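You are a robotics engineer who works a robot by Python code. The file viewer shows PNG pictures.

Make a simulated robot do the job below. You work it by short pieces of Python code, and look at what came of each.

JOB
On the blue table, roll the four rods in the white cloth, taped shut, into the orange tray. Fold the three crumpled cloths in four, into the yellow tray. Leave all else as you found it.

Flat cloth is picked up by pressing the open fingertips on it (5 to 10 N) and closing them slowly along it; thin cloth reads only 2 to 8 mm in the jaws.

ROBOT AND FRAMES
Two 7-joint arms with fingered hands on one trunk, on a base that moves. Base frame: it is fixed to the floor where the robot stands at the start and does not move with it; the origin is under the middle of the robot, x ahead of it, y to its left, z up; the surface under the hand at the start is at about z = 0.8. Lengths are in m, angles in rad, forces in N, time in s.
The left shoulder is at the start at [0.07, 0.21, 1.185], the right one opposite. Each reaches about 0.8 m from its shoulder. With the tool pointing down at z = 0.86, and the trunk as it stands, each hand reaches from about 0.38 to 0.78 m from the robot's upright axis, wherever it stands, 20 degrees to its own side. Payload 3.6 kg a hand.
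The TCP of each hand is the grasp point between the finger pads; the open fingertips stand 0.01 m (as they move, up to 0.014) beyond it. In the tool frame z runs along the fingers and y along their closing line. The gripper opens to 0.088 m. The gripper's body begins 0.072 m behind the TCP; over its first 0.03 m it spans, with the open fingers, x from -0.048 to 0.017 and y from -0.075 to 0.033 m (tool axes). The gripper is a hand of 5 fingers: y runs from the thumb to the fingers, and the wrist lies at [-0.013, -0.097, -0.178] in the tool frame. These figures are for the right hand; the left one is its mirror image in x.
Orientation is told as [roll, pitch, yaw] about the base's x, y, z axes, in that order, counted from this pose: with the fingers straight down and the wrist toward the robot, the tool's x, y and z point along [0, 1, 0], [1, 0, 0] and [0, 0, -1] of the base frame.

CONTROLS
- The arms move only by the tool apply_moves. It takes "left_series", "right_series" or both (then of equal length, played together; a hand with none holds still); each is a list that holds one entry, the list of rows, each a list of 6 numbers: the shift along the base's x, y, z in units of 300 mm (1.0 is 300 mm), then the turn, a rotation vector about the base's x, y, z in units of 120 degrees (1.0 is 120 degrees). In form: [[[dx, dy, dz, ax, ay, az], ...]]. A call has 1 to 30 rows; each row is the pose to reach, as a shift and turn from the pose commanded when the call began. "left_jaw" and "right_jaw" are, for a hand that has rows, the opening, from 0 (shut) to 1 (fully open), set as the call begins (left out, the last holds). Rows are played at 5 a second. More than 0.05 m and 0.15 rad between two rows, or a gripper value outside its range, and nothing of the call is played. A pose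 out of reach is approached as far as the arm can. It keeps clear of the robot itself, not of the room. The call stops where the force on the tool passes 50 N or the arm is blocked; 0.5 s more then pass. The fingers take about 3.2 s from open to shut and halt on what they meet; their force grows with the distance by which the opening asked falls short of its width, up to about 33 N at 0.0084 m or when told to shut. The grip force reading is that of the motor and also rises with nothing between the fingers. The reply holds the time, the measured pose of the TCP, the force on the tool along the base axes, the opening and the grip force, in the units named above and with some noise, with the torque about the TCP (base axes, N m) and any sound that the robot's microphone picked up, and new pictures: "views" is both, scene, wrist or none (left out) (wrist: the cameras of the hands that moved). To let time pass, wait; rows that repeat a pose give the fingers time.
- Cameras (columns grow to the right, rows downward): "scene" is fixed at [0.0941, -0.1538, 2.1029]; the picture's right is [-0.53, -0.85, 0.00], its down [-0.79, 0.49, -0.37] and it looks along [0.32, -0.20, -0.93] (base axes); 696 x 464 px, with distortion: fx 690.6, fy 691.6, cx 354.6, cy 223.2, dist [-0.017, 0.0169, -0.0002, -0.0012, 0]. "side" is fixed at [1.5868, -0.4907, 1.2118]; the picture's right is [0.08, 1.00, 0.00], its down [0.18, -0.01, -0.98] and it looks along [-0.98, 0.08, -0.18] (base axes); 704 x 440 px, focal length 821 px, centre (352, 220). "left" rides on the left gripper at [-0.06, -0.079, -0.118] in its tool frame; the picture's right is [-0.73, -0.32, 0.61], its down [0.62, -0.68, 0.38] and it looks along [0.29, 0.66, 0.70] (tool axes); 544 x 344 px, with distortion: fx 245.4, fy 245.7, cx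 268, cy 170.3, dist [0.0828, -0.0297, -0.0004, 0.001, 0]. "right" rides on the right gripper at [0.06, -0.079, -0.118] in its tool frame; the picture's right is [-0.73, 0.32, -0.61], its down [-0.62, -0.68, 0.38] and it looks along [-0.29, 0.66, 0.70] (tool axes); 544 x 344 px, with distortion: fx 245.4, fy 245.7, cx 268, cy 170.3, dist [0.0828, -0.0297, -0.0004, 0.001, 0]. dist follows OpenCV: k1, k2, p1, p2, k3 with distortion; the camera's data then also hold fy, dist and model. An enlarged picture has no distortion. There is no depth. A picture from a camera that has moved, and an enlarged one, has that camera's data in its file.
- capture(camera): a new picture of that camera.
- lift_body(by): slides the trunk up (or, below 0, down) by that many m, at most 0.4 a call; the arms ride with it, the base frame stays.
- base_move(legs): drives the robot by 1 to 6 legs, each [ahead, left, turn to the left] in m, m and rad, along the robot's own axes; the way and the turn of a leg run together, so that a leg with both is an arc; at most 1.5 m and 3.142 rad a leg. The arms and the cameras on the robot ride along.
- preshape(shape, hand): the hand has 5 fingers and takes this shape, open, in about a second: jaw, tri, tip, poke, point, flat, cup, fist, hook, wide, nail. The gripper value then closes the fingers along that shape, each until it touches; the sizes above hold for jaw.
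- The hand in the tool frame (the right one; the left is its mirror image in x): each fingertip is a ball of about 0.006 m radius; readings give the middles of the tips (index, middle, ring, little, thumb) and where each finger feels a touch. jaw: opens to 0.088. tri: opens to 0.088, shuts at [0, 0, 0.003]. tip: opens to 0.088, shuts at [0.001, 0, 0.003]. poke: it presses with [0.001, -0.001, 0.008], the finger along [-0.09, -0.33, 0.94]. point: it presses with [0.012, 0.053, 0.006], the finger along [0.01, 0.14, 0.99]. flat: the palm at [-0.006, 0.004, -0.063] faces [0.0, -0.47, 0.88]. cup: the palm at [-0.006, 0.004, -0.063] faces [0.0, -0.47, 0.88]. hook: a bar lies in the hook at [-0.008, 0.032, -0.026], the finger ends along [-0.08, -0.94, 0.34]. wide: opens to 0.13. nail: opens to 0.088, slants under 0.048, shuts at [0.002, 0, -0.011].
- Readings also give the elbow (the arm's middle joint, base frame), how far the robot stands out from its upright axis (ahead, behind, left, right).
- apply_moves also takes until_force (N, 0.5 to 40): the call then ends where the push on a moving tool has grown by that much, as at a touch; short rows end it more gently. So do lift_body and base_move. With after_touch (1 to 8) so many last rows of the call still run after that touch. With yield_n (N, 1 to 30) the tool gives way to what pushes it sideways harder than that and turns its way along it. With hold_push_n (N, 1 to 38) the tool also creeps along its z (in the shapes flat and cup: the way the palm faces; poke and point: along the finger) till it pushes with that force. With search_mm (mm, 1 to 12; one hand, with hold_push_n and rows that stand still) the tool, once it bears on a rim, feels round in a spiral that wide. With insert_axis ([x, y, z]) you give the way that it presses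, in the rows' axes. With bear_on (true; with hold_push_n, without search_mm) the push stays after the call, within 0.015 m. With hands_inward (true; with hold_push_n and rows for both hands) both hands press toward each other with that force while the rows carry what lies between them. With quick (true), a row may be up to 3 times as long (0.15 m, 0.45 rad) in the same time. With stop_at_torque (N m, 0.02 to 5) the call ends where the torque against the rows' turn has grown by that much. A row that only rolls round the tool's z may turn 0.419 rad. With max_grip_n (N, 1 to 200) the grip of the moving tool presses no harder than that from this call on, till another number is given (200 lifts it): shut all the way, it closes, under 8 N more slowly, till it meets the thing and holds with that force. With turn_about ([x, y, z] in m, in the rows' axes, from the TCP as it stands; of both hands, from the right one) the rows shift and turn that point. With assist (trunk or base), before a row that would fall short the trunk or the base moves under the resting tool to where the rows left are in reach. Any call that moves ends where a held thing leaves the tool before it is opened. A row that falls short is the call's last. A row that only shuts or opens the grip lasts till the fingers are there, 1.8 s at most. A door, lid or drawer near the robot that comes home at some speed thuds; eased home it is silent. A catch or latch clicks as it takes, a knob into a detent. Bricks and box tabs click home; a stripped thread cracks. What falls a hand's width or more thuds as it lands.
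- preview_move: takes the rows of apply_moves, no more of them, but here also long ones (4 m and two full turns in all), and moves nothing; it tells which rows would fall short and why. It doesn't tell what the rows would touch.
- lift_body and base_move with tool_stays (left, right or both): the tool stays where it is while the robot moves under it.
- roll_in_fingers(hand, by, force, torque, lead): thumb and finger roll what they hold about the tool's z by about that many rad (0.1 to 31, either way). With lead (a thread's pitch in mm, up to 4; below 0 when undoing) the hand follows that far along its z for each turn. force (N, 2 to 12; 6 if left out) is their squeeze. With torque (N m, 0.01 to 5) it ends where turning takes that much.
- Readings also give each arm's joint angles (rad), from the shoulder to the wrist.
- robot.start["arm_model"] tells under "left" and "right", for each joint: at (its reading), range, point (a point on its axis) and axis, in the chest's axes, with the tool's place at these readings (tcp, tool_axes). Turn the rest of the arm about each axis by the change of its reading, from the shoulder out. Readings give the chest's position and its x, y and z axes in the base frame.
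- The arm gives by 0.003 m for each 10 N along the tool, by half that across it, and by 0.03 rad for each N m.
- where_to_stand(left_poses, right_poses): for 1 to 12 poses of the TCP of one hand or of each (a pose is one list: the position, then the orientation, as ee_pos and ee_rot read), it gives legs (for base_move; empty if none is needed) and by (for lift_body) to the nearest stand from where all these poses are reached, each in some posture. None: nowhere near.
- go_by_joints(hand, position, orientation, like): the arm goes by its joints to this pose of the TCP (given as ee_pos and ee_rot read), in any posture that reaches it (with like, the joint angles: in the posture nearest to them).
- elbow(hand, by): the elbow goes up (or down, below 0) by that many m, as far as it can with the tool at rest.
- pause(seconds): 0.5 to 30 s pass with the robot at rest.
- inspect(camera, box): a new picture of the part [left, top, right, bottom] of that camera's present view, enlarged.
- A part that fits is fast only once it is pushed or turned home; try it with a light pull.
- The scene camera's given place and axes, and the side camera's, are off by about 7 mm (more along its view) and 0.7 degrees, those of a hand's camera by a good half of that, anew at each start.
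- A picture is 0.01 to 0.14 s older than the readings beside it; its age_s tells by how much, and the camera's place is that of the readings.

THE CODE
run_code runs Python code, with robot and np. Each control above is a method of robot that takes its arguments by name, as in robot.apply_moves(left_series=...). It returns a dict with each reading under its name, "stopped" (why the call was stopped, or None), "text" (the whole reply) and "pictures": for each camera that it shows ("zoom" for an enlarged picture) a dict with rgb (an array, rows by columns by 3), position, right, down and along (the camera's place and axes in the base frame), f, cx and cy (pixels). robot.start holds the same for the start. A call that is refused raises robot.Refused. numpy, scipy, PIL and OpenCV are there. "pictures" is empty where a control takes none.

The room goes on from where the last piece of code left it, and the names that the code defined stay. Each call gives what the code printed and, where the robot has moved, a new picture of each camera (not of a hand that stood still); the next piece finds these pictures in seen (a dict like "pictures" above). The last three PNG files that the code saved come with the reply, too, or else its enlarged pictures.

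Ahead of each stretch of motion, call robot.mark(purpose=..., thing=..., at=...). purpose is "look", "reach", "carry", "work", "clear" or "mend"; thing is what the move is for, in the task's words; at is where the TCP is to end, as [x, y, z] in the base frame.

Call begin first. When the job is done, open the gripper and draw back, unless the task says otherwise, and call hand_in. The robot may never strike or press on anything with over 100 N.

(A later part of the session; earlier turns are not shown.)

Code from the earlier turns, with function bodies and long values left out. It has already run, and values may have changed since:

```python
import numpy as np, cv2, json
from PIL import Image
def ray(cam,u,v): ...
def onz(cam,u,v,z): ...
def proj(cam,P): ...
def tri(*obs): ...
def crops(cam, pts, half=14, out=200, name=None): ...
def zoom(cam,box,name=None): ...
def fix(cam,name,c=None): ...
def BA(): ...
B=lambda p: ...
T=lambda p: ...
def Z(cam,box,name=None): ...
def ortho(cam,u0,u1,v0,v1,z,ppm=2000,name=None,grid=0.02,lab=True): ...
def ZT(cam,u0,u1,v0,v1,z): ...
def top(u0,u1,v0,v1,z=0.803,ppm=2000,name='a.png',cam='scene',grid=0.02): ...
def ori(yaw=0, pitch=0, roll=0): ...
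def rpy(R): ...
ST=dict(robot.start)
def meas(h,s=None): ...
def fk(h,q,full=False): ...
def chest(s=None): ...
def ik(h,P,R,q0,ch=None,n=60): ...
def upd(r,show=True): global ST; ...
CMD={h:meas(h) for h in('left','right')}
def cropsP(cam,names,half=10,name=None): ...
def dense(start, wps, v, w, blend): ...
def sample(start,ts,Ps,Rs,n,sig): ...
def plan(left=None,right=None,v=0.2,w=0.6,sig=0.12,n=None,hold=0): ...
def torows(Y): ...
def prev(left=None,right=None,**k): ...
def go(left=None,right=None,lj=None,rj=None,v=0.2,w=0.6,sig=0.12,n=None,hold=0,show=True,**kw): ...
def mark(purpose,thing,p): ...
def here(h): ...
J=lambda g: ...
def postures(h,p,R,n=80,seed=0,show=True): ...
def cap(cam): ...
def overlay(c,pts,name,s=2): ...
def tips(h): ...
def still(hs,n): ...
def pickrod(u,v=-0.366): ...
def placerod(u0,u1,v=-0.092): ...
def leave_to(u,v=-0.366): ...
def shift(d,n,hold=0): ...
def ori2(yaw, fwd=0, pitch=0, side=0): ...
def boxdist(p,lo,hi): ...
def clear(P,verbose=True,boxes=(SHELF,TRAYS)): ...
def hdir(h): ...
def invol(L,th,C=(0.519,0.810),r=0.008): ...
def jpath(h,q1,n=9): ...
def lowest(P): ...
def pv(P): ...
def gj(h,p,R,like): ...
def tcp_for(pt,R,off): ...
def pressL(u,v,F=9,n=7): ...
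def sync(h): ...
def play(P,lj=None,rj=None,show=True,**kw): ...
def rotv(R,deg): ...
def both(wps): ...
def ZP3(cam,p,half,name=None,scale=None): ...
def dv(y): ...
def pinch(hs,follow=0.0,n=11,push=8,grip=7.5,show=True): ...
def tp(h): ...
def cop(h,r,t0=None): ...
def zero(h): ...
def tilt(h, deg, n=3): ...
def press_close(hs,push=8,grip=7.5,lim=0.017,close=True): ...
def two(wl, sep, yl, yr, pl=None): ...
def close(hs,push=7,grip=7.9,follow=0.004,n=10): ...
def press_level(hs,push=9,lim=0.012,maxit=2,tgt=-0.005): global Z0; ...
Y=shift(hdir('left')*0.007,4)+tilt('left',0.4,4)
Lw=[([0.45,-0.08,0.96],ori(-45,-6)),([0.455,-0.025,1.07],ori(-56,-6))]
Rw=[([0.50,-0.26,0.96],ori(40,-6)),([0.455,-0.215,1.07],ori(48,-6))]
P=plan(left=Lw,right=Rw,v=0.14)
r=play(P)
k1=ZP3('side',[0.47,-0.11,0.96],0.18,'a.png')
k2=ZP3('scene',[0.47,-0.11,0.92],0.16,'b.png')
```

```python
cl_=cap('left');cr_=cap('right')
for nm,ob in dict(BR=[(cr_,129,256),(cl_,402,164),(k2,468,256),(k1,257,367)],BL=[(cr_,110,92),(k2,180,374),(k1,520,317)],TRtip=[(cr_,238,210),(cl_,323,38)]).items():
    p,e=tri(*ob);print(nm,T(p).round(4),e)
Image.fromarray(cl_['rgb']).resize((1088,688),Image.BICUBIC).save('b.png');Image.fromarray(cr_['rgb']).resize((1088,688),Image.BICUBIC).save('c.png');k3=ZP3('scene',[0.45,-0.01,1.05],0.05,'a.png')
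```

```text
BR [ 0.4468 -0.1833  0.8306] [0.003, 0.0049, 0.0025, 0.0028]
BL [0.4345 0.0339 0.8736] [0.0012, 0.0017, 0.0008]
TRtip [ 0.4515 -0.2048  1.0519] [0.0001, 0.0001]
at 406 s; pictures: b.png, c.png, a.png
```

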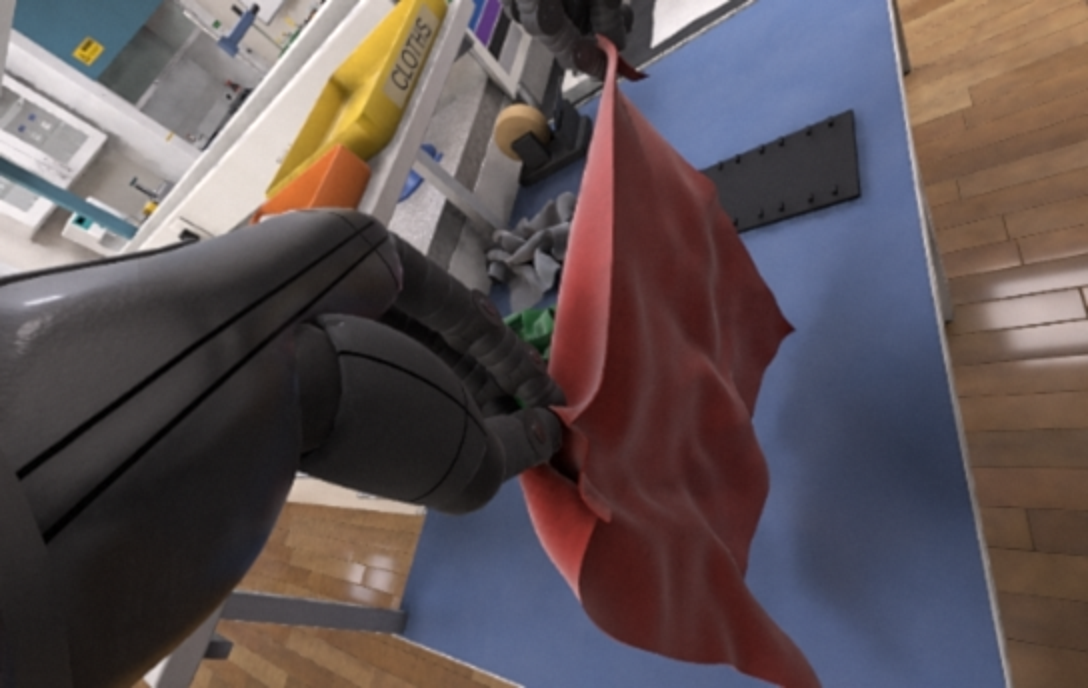

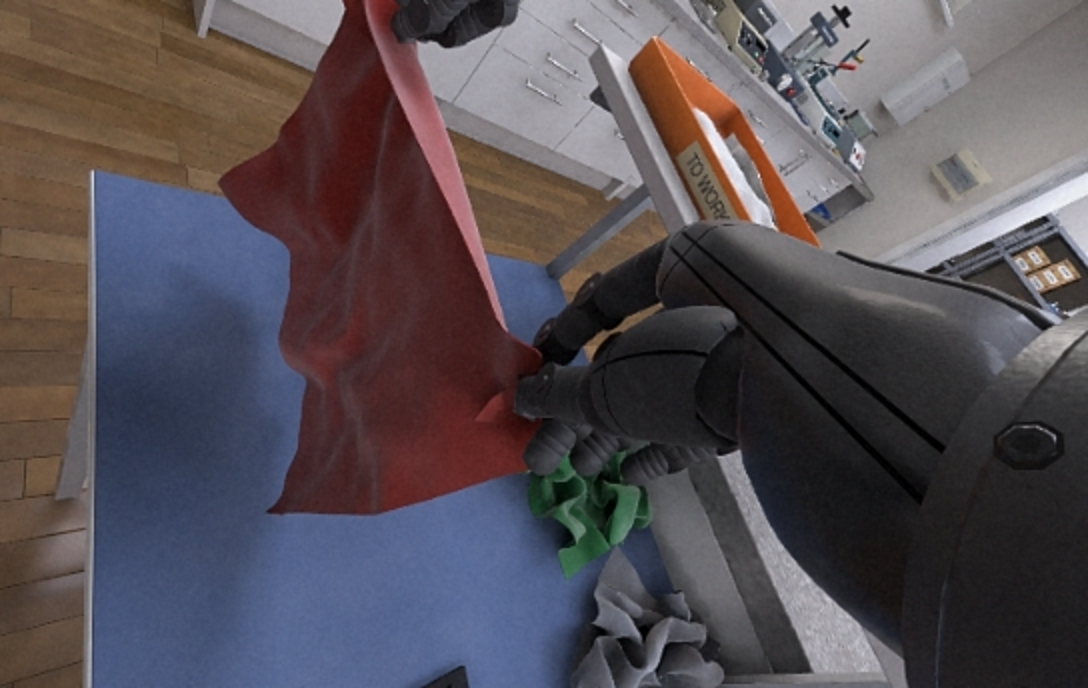

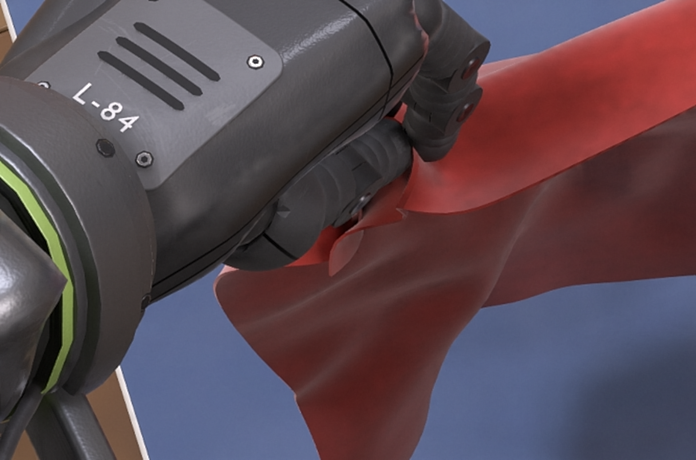

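```python
Rw=[([0.435,-0.225,1.055],ori(48,-6)),([0.46,-0.225,1.02],ori(48,-6)),([0.54,-0.225,0.965],ori(48,-6)),([0.63,-0.225,0.915],ori(48,-6))]
Lw=[([0.435,-0.038,1.02],ori(-56,-6)),([0.456,-0.038,0.986],ori(-56,-6)),([0.525,-0.038,0.935],ori(-56,-6)),([0.608,-0.038,0.892],ori(-56,-6))]
tt=[0.6,0.5,1.0,1.1]
def timed(h,W,tt):
    p=T(CMD[h][0]);out=[]
    for w,t in zip(W,tt):
        d=np.linalg.norm(np.array(w[0])-p);out.append((w[0],w[1],max(d,1e-4)/t));p=np.array(w[0])
    return out
P=plan(left=timed('left',Lw,tt),right=timed('right',Rw,tt));pv(P)
def seps(P): print('sep',np.round(np.linalg.norm((CMD['left'][0]+P['left'][:,:3])-(CMD['right'][0]+P['right'][:,:3]),axis=1),3))
seps(P)
mark('work','red cloth',Rw[-1][0])
r=play(P)
top(0.36,0.70,-0.33,0.1,0.803,2000,'c.png');
for nm,c in(('a.png','left'),('b.png','right')): Image.fromarray(cap(c)['rgb']).resize((1088,688),Image.BICUBIC).save(nm)
```

```text
['every row is in reach'] 18
left shelf clearance (np.float64(0.052), 17, 1) ik err 0.0001 q [ 1.75  0.57 -1.99  1.48  1.93 -0.52 -0.25] elbow [0.3482 0.255  1.1415]
right shelf clearance (np.float64(0.029), 17, 2) ik err 0.0002 q [ 1.68  0.71 -1.83  1.46  1.8  -0.66 -0.18] elbow [ 0.3287 -0.4887  1.128 ]
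hands apart 0.09 1
left table clearance (np.float64(0.091), 17, 5)
right table clearance (np.float64(0.114), 17, 5)
sep [0.19  0.189 0.189 0.19  0.19  0.19  0.19  0.19  0.19  0.19  0.19  0.19  0.19  0.19  0.19  0.19  0.19  0.19 ]
t=410.3 stop=None
  l [ 0.6072 -0.0379  0.8917] ypr [-56.   -5.7  -0.3] F [-0.7 -1.2  0.4] gap 0.0048 grip 15.0
  r [ 0.6301 -0.2254  0.9146] ypr [48.  -6.   0.1] F [-0.8  1.5 -0.1] gap 0.0000 grip 11.7
at 411 s; pictures: scene, right, left, side, c.png, a.png, b.png
```

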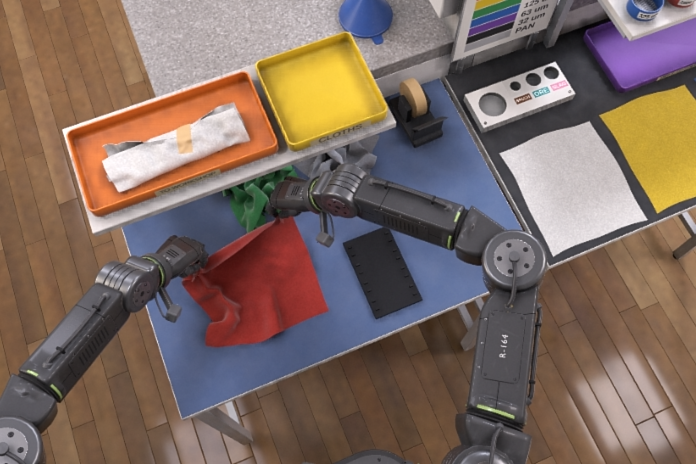

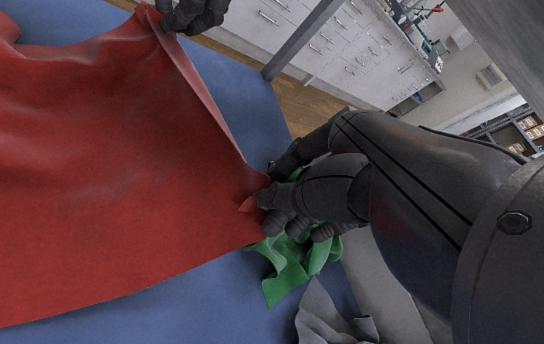

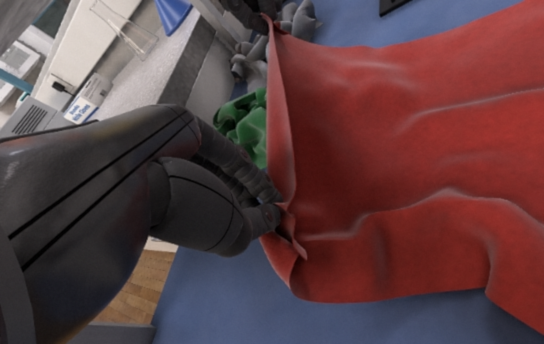

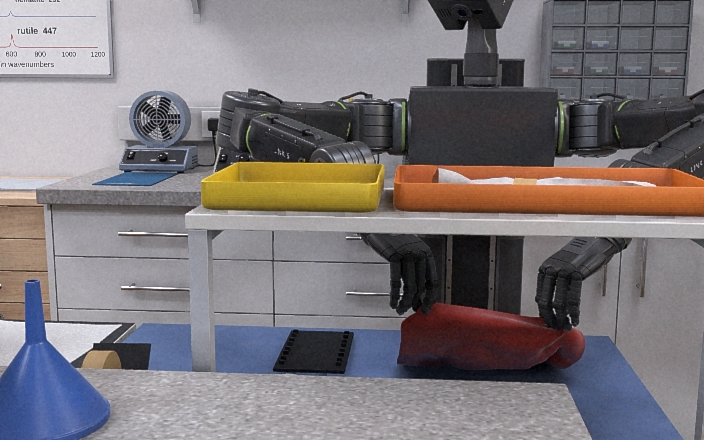

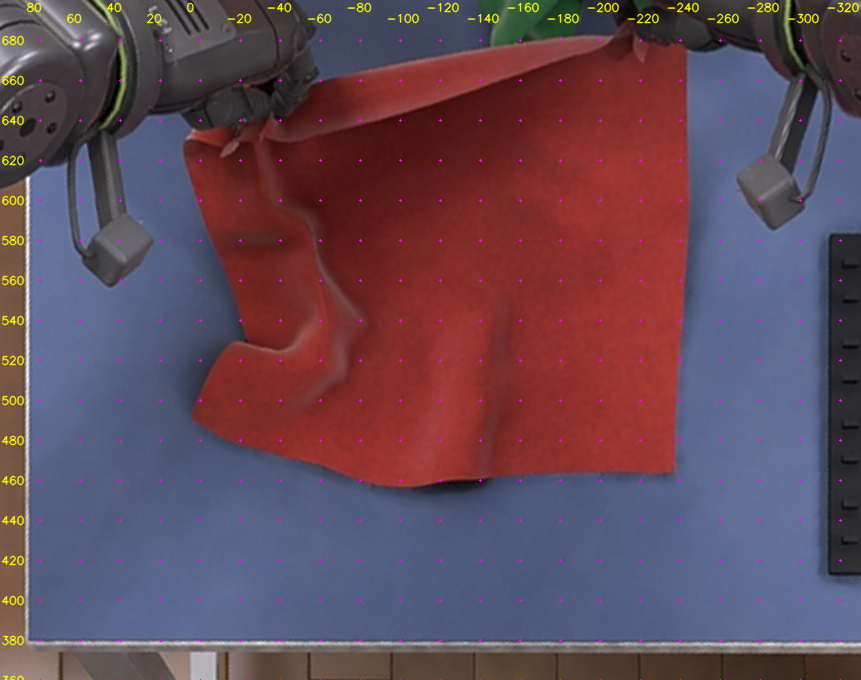

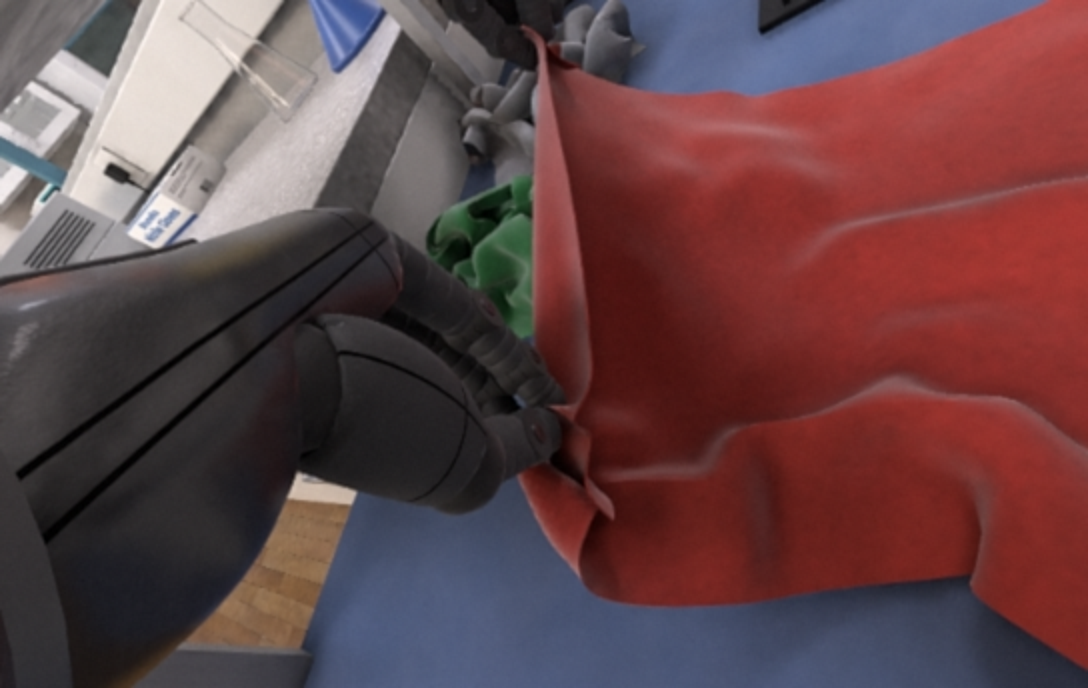

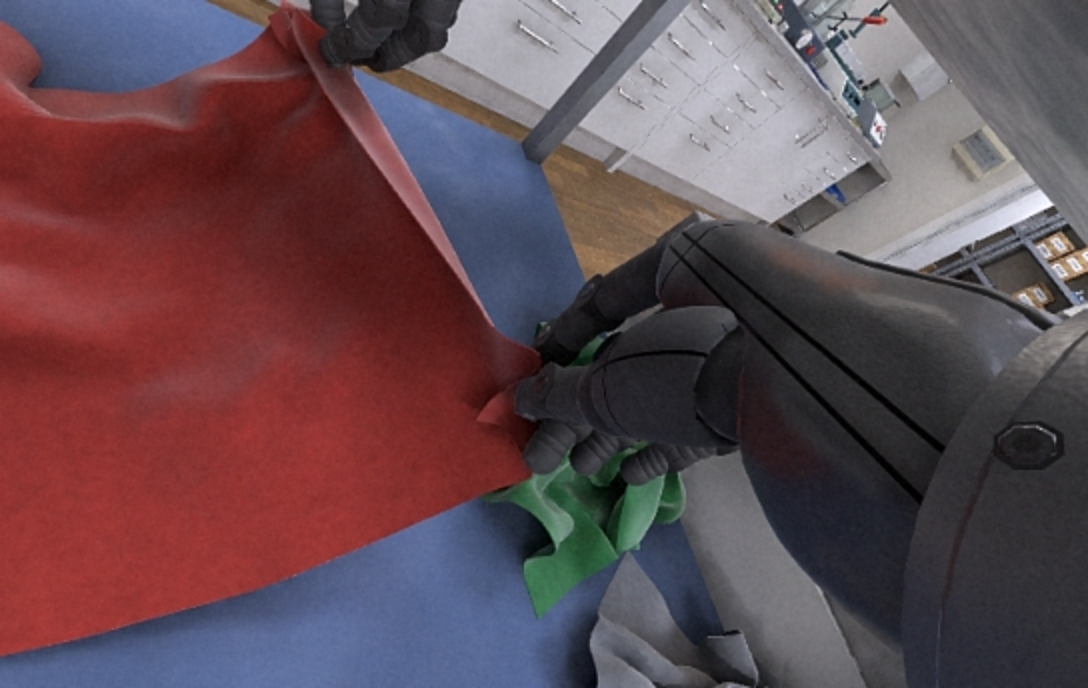

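```python
Rw=[([0.652,-0.225,0.885],ori(48,-8))]
Lw=[([0.655,-0.037,0.86],ori(-56,-8))]
P=plan(left=timed('left',Lw,[0.8]),right=timed('right',Rw,[0.8]));pv(P);seps(P)
mark('work','red cloth',Lw[-1][0])
r=play(P)
top(0.36,0.70,-0.33,0.1,0.803,2000,'c.png');
for nm,c in(('a.png','left'),): Image.fromarray(cap(c)['rgb']).resize((1088,688),Image.BICUBIC).save(nm)
```

```text
['every row is in reach'] 6
left shelf clearance (np.float64(0.015), 5, 0) ik err 0.0001 q [ 1.57  0.49 -1.86  1.2   2.04 -0.57 -0.51] elbow [0.3638 0.2295 1.0964]
right shelf clearance (np.float64(0.026), 5, 0) ik err 0.0002 q [ 1.58  0.67 -1.78  1.35  1.84 -0.6  -0.29] elbow [ 0.3384 -0.4778  1.1032]
hands apart 0.091 1
left table clearance (np.float64(0.06), 5, 5)
right table clearance (np.float64(0.085), 5, 5)
sep [0.19  0.189 0.189 0.189 0.19  0.19 ]
t=412.4 stop=None
  l [ 0.6552 -0.0367  0.8599] ypr [-56.2  -7.9   0. ] F [-0.5 -2.4  0.4] gap 0.0048 grip 14.8
  r [ 0.6521 -0.2254  0.8849] ypr [48.2 -7.9 -0.2] F [-0.7  1.6  0.1] gap 0.0000 grip 12.4
at 412 s; pictures: scene, right, left, side, c.png, a.png
```

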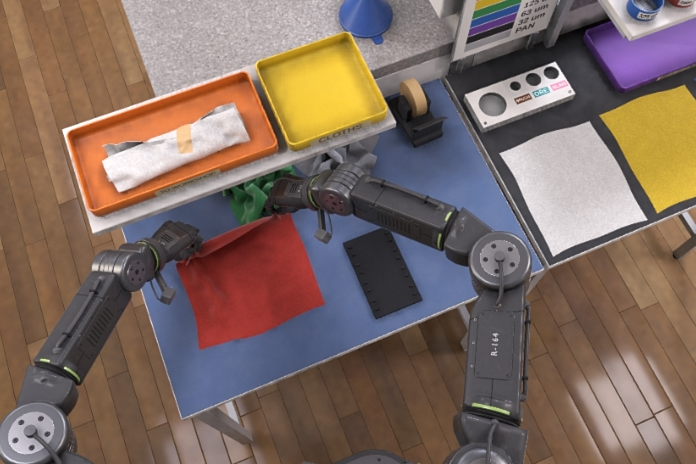

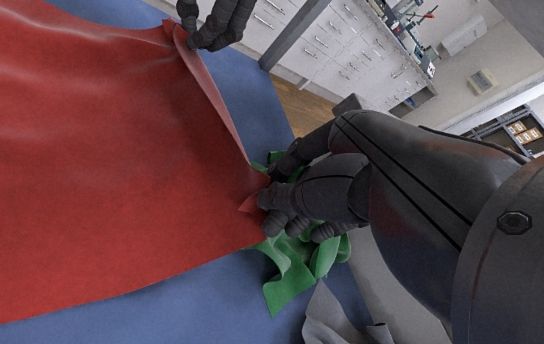

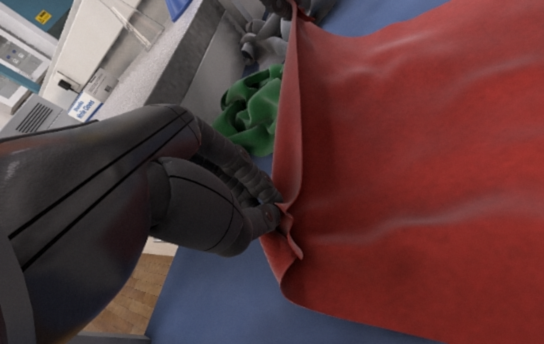

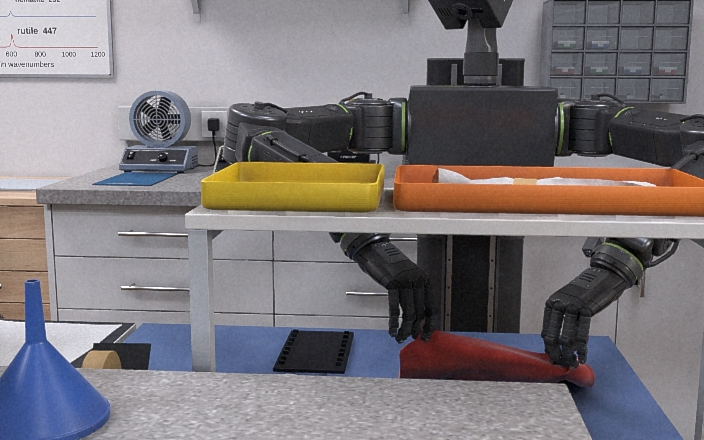

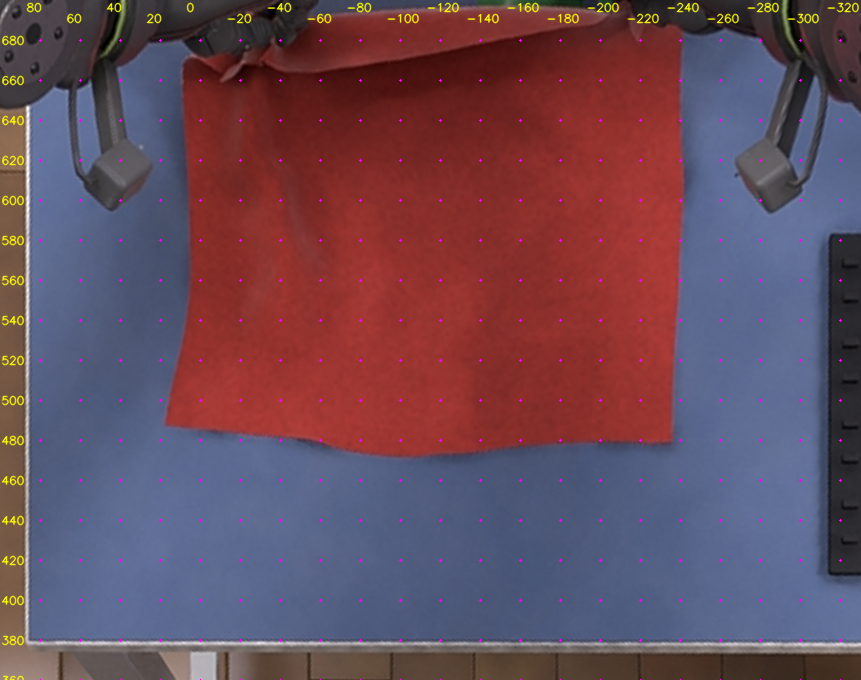

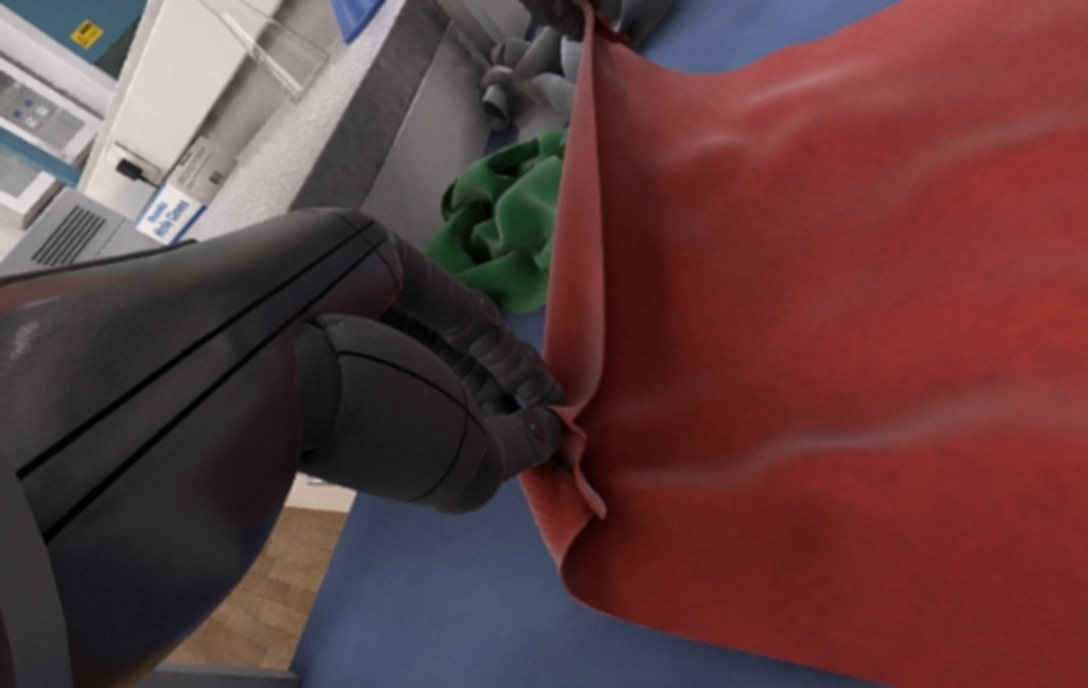

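```python
Rw=[([0.60,-0.224,0.90],ori(48,-6)),([0.535,-0.224,0.875],ori(46,-2)),([0.492,-0.224,0.836],ori(44,2))]
Lw=[([0.612,-0.036,0.875],ori(-56,-6)),([0.56,-0.036,0.862],ori(-52,-2)),([0.52,-0.036,0.838],ori(-48,3))]
tt=[0.6,0.7,0.7]
P=plan(left=timed('left',Lw,tt),right=timed('right',Rw,tt));pv(P);seps(P)
mark('work','red cloth',Rw[-1][0])
r=play(P)
top(0.36,0.70,-0.33,0.1,0.803,2000,'c.png');
for nm,c in(('a.png','left'),('b.png','right')): Image.fromarray(cap(c)['rgb']).resize((1088,688),Image.BICUBIC).save(nm)
```

```text
['every row is in reach'] 12
left shelf clearance (np.float64(0.017), 0, 0) ik err 0.0002 q [ 1.91  0.54 -2.3   1.85  1.32 -0.44  0.64] elbow [0.3453 0.2489 1.1793]
right shelf clearance (np.float64(0.03), 0, 0) ik err 0.0001 q [ 1.72  0.88 -2.05  2.02  1.14 -0.65  0.59] elbow [ 0.2959 -0.5291  1.1259]
hands apart 0.091 4
left table clearance (np.float64(0.031), 11, 5)
right table clearance (np.float64(0.03), 11, 5)
sep [0.19 0.19 0.19 0.19 0.19 0.19 0.19 0.19 0.19 0.19 0.19 0.19]
t=415.1 stop=None
  l [ 0.5201 -0.0354  0.8379] ypr [-48.1   3.1  -0. ] F [-1.6 -1.7  0.2] gap 0.0048 grip 14.7
  r [ 0.4921 -0.2239  0.8363] ypr [44.1  1.9  0.1] F [0.5 1.5 0.1] gap 0.0000 grip 12.2
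at 415 s; pictures: scene, right, left, side, c.png, a.png, b.png
```

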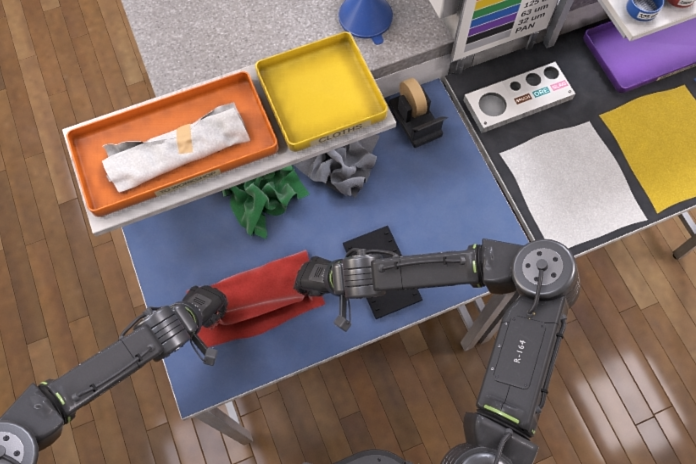

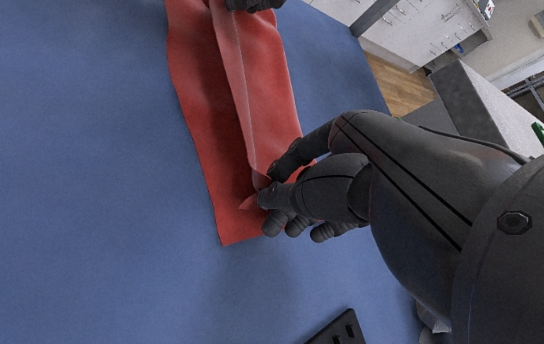

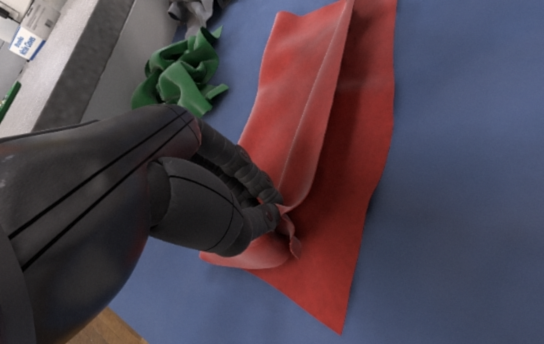

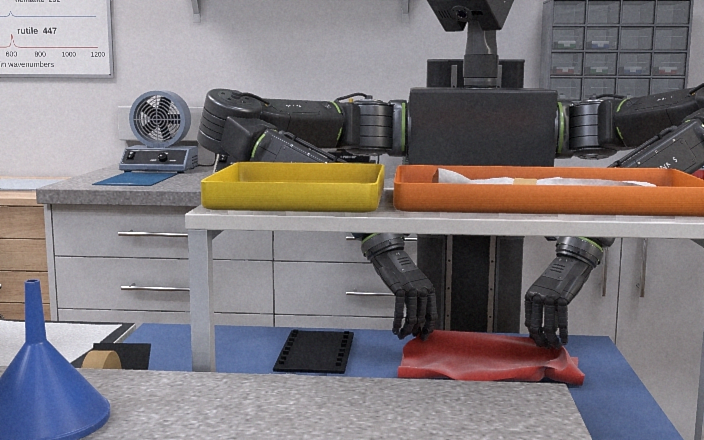

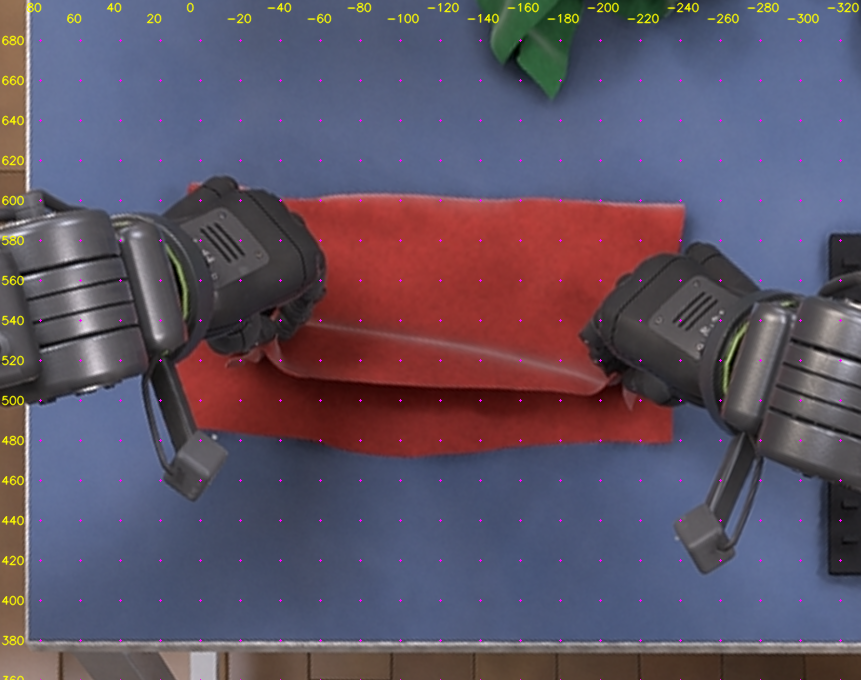

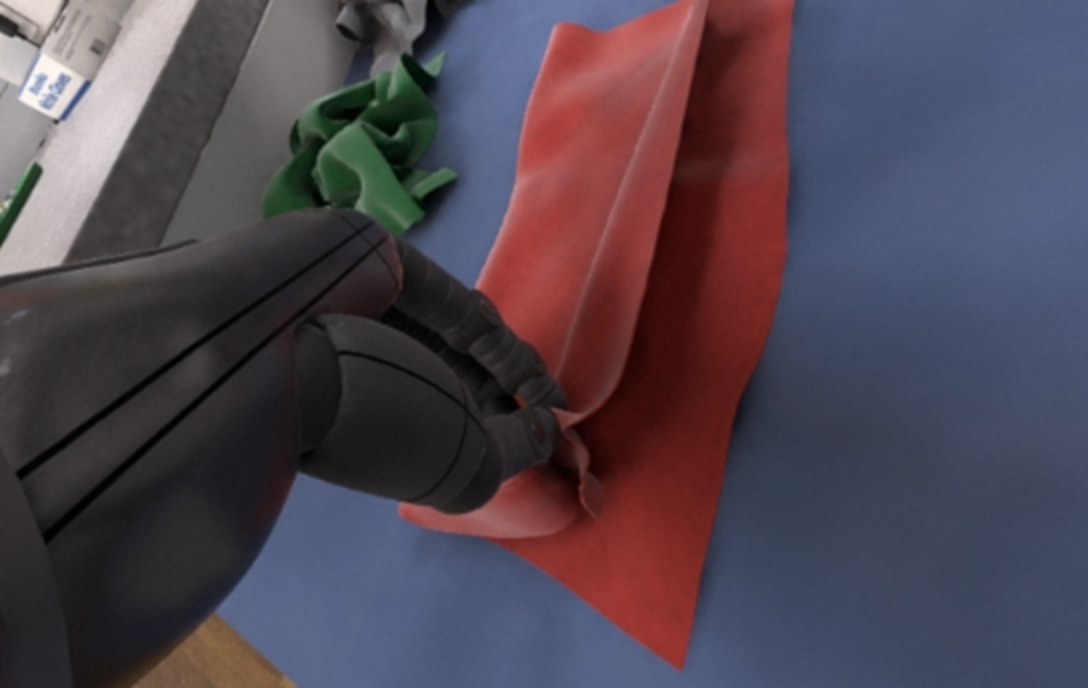

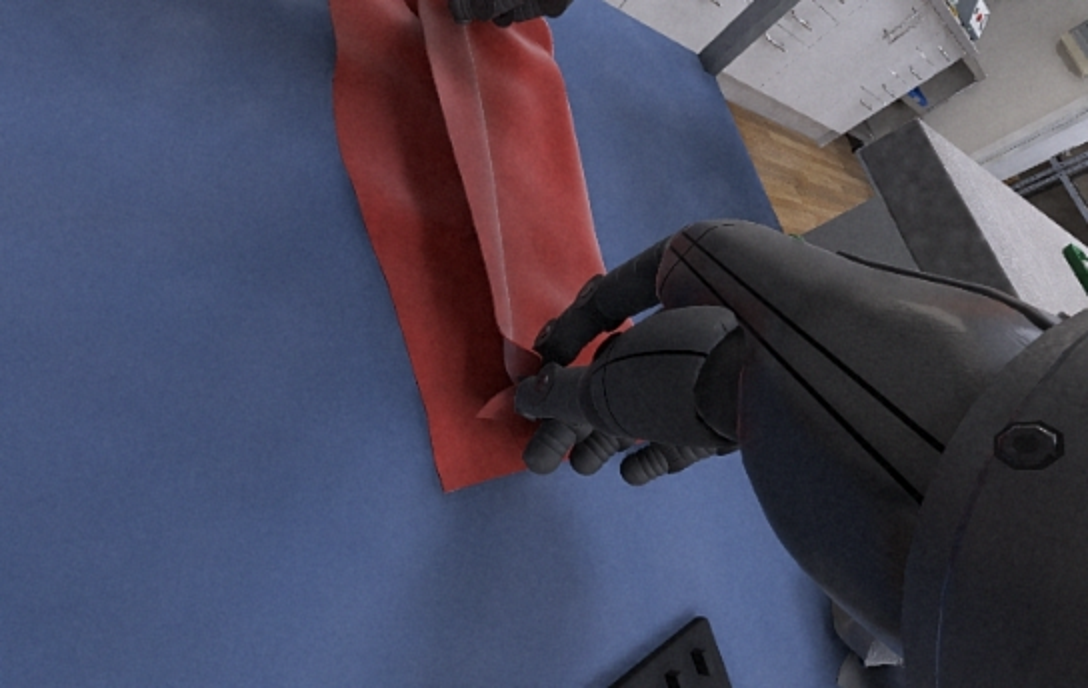

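```python
Rw=[([0.477,-0.224,0.832],ori(44,4)),([0.485,-0.219,0.816],ori(44,4))]
Lw=[([0.504,-0.036,0.834],ori(-48,4)),([0.512,-0.04,0.817],ori(-48,4))]
tt=[0.4,0.5]
P=plan(left=timed('left',Lw,tt),right=timed('right',Rw,tt));seps(P)
r=play(P)
k1=ZP3('left',here('left'),0.05,'a.png');k2=ZP3('right',here('right'),0.05,'b.png')
```

```text
sep [0.19  0.19  0.189 0.187 0.184 0.182 0.181]
t=416.9 stop=None
  l [ 0.5115 -0.0394  0.8171] ypr [-48.2   4.    0.1] F [-0.8 -0.9  0.6] gap 0.0048 grip 15.1
  r [ 0.4846 -0.2191  0.8165] ypr [44.1  4.  -0.2] F [-0.3 -0.1  1.4] gap 0.0000 grip 11.8
at 417 s; pictures: scene, right, left, side, a.png, b.png
```

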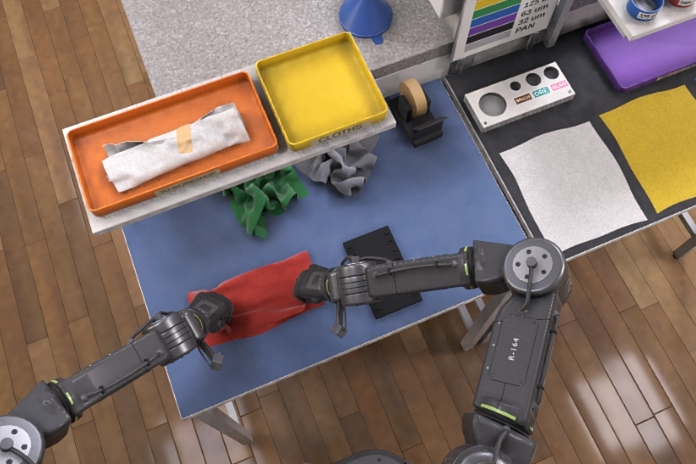

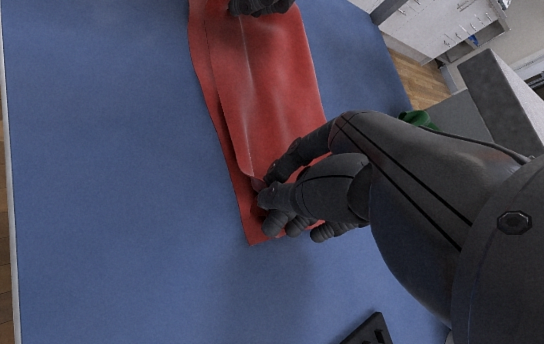

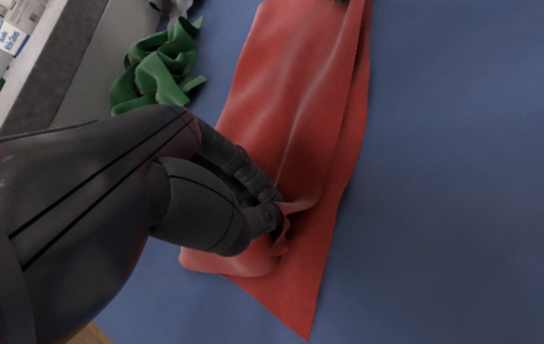

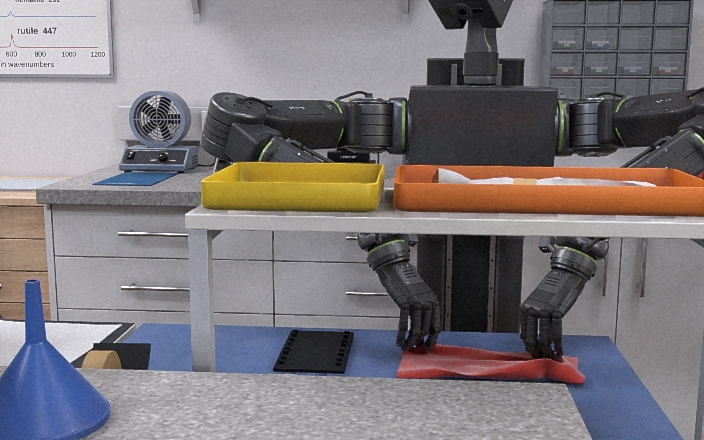

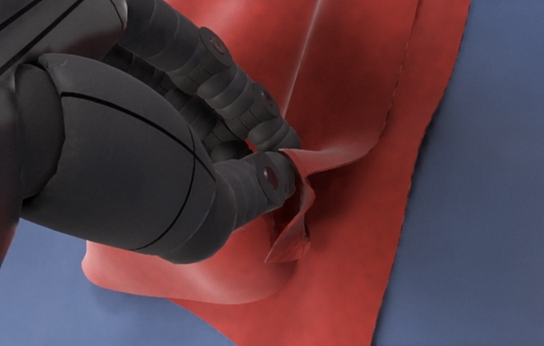

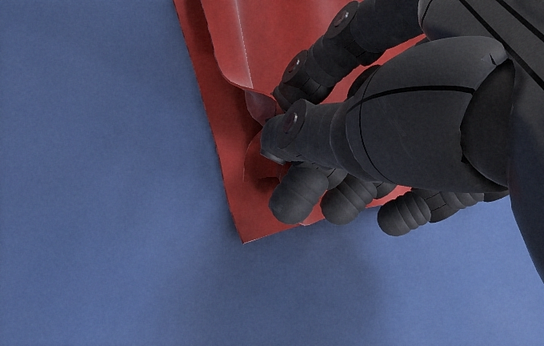

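```python
pl=here('left');pr=here('right')
Lw=[(pl-0.008*dv(-48)+[0,0,0.002],ori(-48,4)),(pl-0.015*dv(-48)+[0,0,0.06],ori(-48,0))]
Rw=[(pr-0.008*dv(44)+[0,0,0.002],ori(44,4)),(pr-0.015*dv(44)+[0,0,0.06],ori(50,0))]
tt=[1.0,0.7]
P=plan(left=timed('left',Lw,tt),right=timed('right',Rw,tt))
mark('clear','red cloth',Rw[-1][0])
r=play(P,lj=J(0.04),rj=J(0.04))
k1=ZP3('left',[0.51,-0.02,0.81],0.06,'a.png');k2=ZP3('right',[0.50,-0.21,0.81],0.06,'b.png');top(0.36,0.70,-0.33,0.1,0.803,2000,'c.png');
```

```text
t=420.4 stop=None
  l [ 0.5017 -0.0286  0.8776] ypr [-48.2  -0.1   0.1] F [-0.2 -0.7 -1.4] gap 0.0399 grip 0.0
  r [ 0.4741 -0.2301  0.8759] ypr [49.8  0.1  0.1] F [-0.2 -0.1 -0.4] gap 0.0401 grip 0.1
at 421 s; pictures: scene, right, left, side, a.png, b.png, c.png
```

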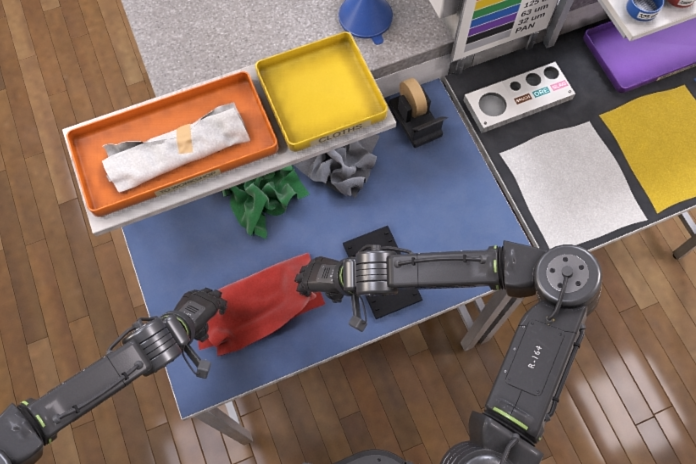

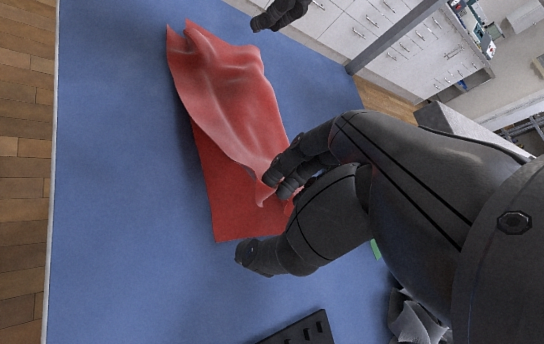

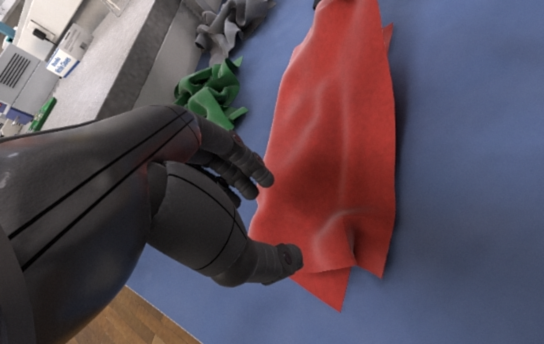

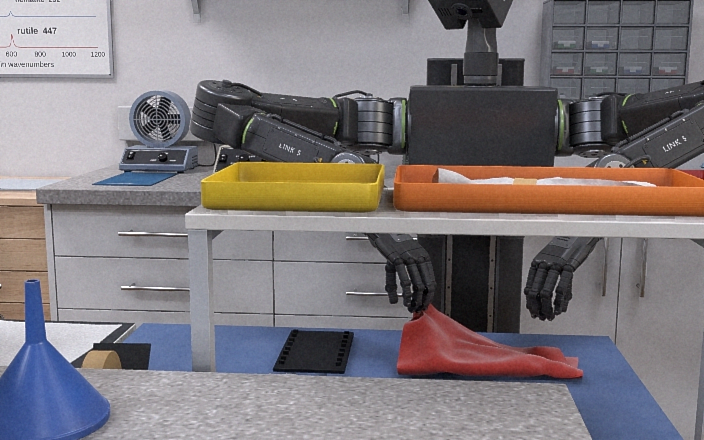

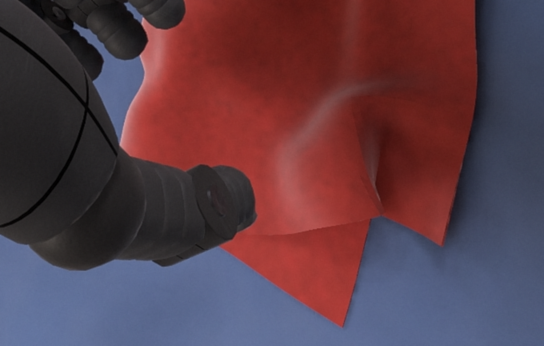

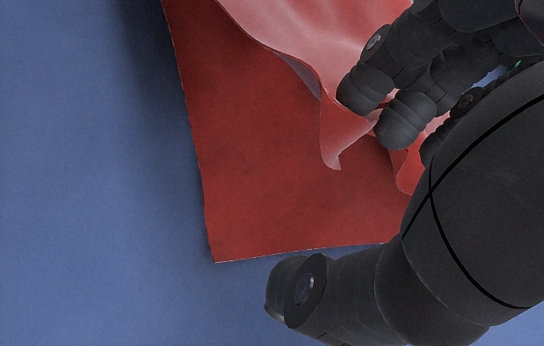

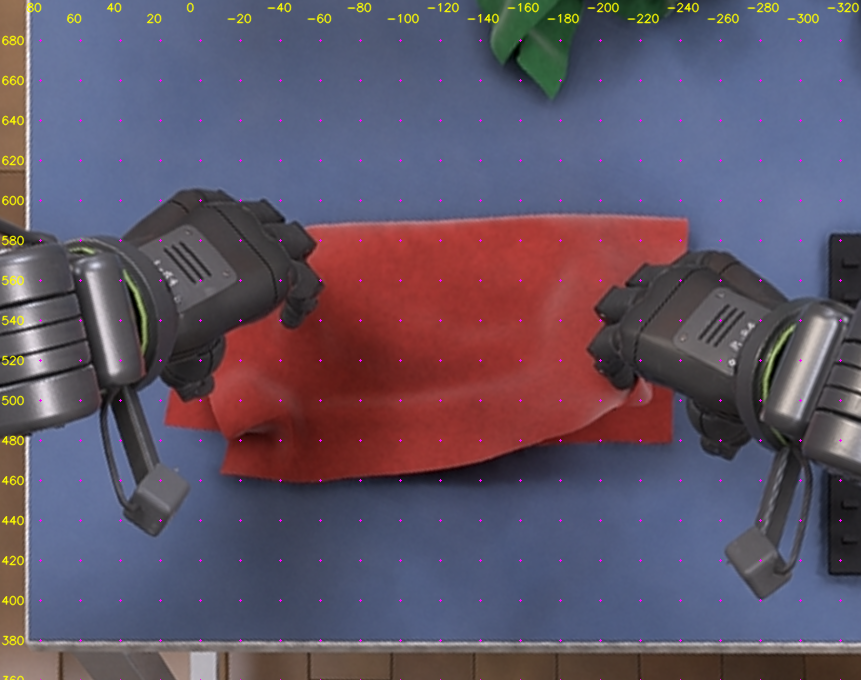

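```python
for x,y in [(443,246),(460,180),(478,80),(475,0),(382,214),(342,326),(370,220)]: print('L',x,y,T(onz(k1,x,y,0.803)).round(4))
mark('mend','red cloth',[0.47,-0.045,0.812])
r=upd(robot.preshape(shape='tip',hand='left'));print(r['left_fingertips'])
gl=np.array([0.470,-0.019,0.8])+0.027*dv(-86)
P=plan(left=[(gl+[0,0,0.04],ori(-86,-1),0.035)],w=0.5);pv(P)
r=play(P,lj=J(0.042));print(r['left_fingertips']);print(tp('left'))
k1=ZP3('left',gl+[0,0,0.01],0.06,'a.png');k2=ZP3('right',gl+[0,0,0.03],0.08,'b.png')
```

```text
L 443 246 [ 0.4605 -0.0122  0.803 ]
L 460 180 [ 0.458  -0.0303  0.803 ]
L 478 80 [ 0.4559 -0.0592  0.803 ]
L 475 0 [ 0.459  -0.0841  0.803 ]
L 382 214 [ 0.478  -0.0166  0.803 ]
L 342 326 [0.4848 0.0158 0.803 ]
L 370 220 [ 0.4812 -0.0141  0.803 ]
t=421.5 stop=None
  l [ 0.5017 -0.0285  0.8775] ypr [-48.2  -0.1   0. ] F [-0.2 -0.6 -1.2] gap 0.0826 grip 0.1
  r [ 0.4743 -0.2301  0.8759] ypr [49.7  0.1  0.1] F [-0.   0.1 -0.4] gap 0.0401 grip 0.1
[[-0.0009, 0.0486, 0.0018], [0.007, -0.0029, -0.0379], [0.0217, -0.0063, -0.0437], [0.0313, -0.0073, -0.0487], [-0.0003, -0.0499, 0.0009]]
['every row is in reach'] 10
left shelf clearance (np.float64(0.132), 9, 0) ik err 0.0002 q [ 1.67  0.69 -1.99  1.82  1.96 -0.62 -0.65] elbow [0.3314 0.2864 1.1191]
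left table clearance (np.float64(0.036), 9, 5)
t=423.9 stop=None
  l [ 0.4723 -0.0456  0.8403] ypr [-85.8  -1.2  -0.1] F [-0.7 -1.1  0.1] gap 0.0418 grip 0.1
  r [ 0.4742 -0.2302  0.8759] ypr [49.7  0.1  0.1] F [-0.2  0.1 -0.3] gap 0.0401 grip 0.0
[[-0.0001, 0.0268, 0.0028], [0.0069, -0.0039, -0.0393], [0.0211, -0.0066, -0.047], [0.0314, -0.0067, -0.0522], [-0.0004, -0.0283, 0.0018]]
[[ 0.4742 -0.0724  0.8381]
 [ 0.4789 -0.0404  0.8795]
 [ 0.4929 -0.0365  0.8871]
 [ 0.5031 -0.0355  0.8923]
 [ 0.4698 -0.0174  0.8379]]
at 424 s; pictures: scene, left, side, a.png, b.png
```

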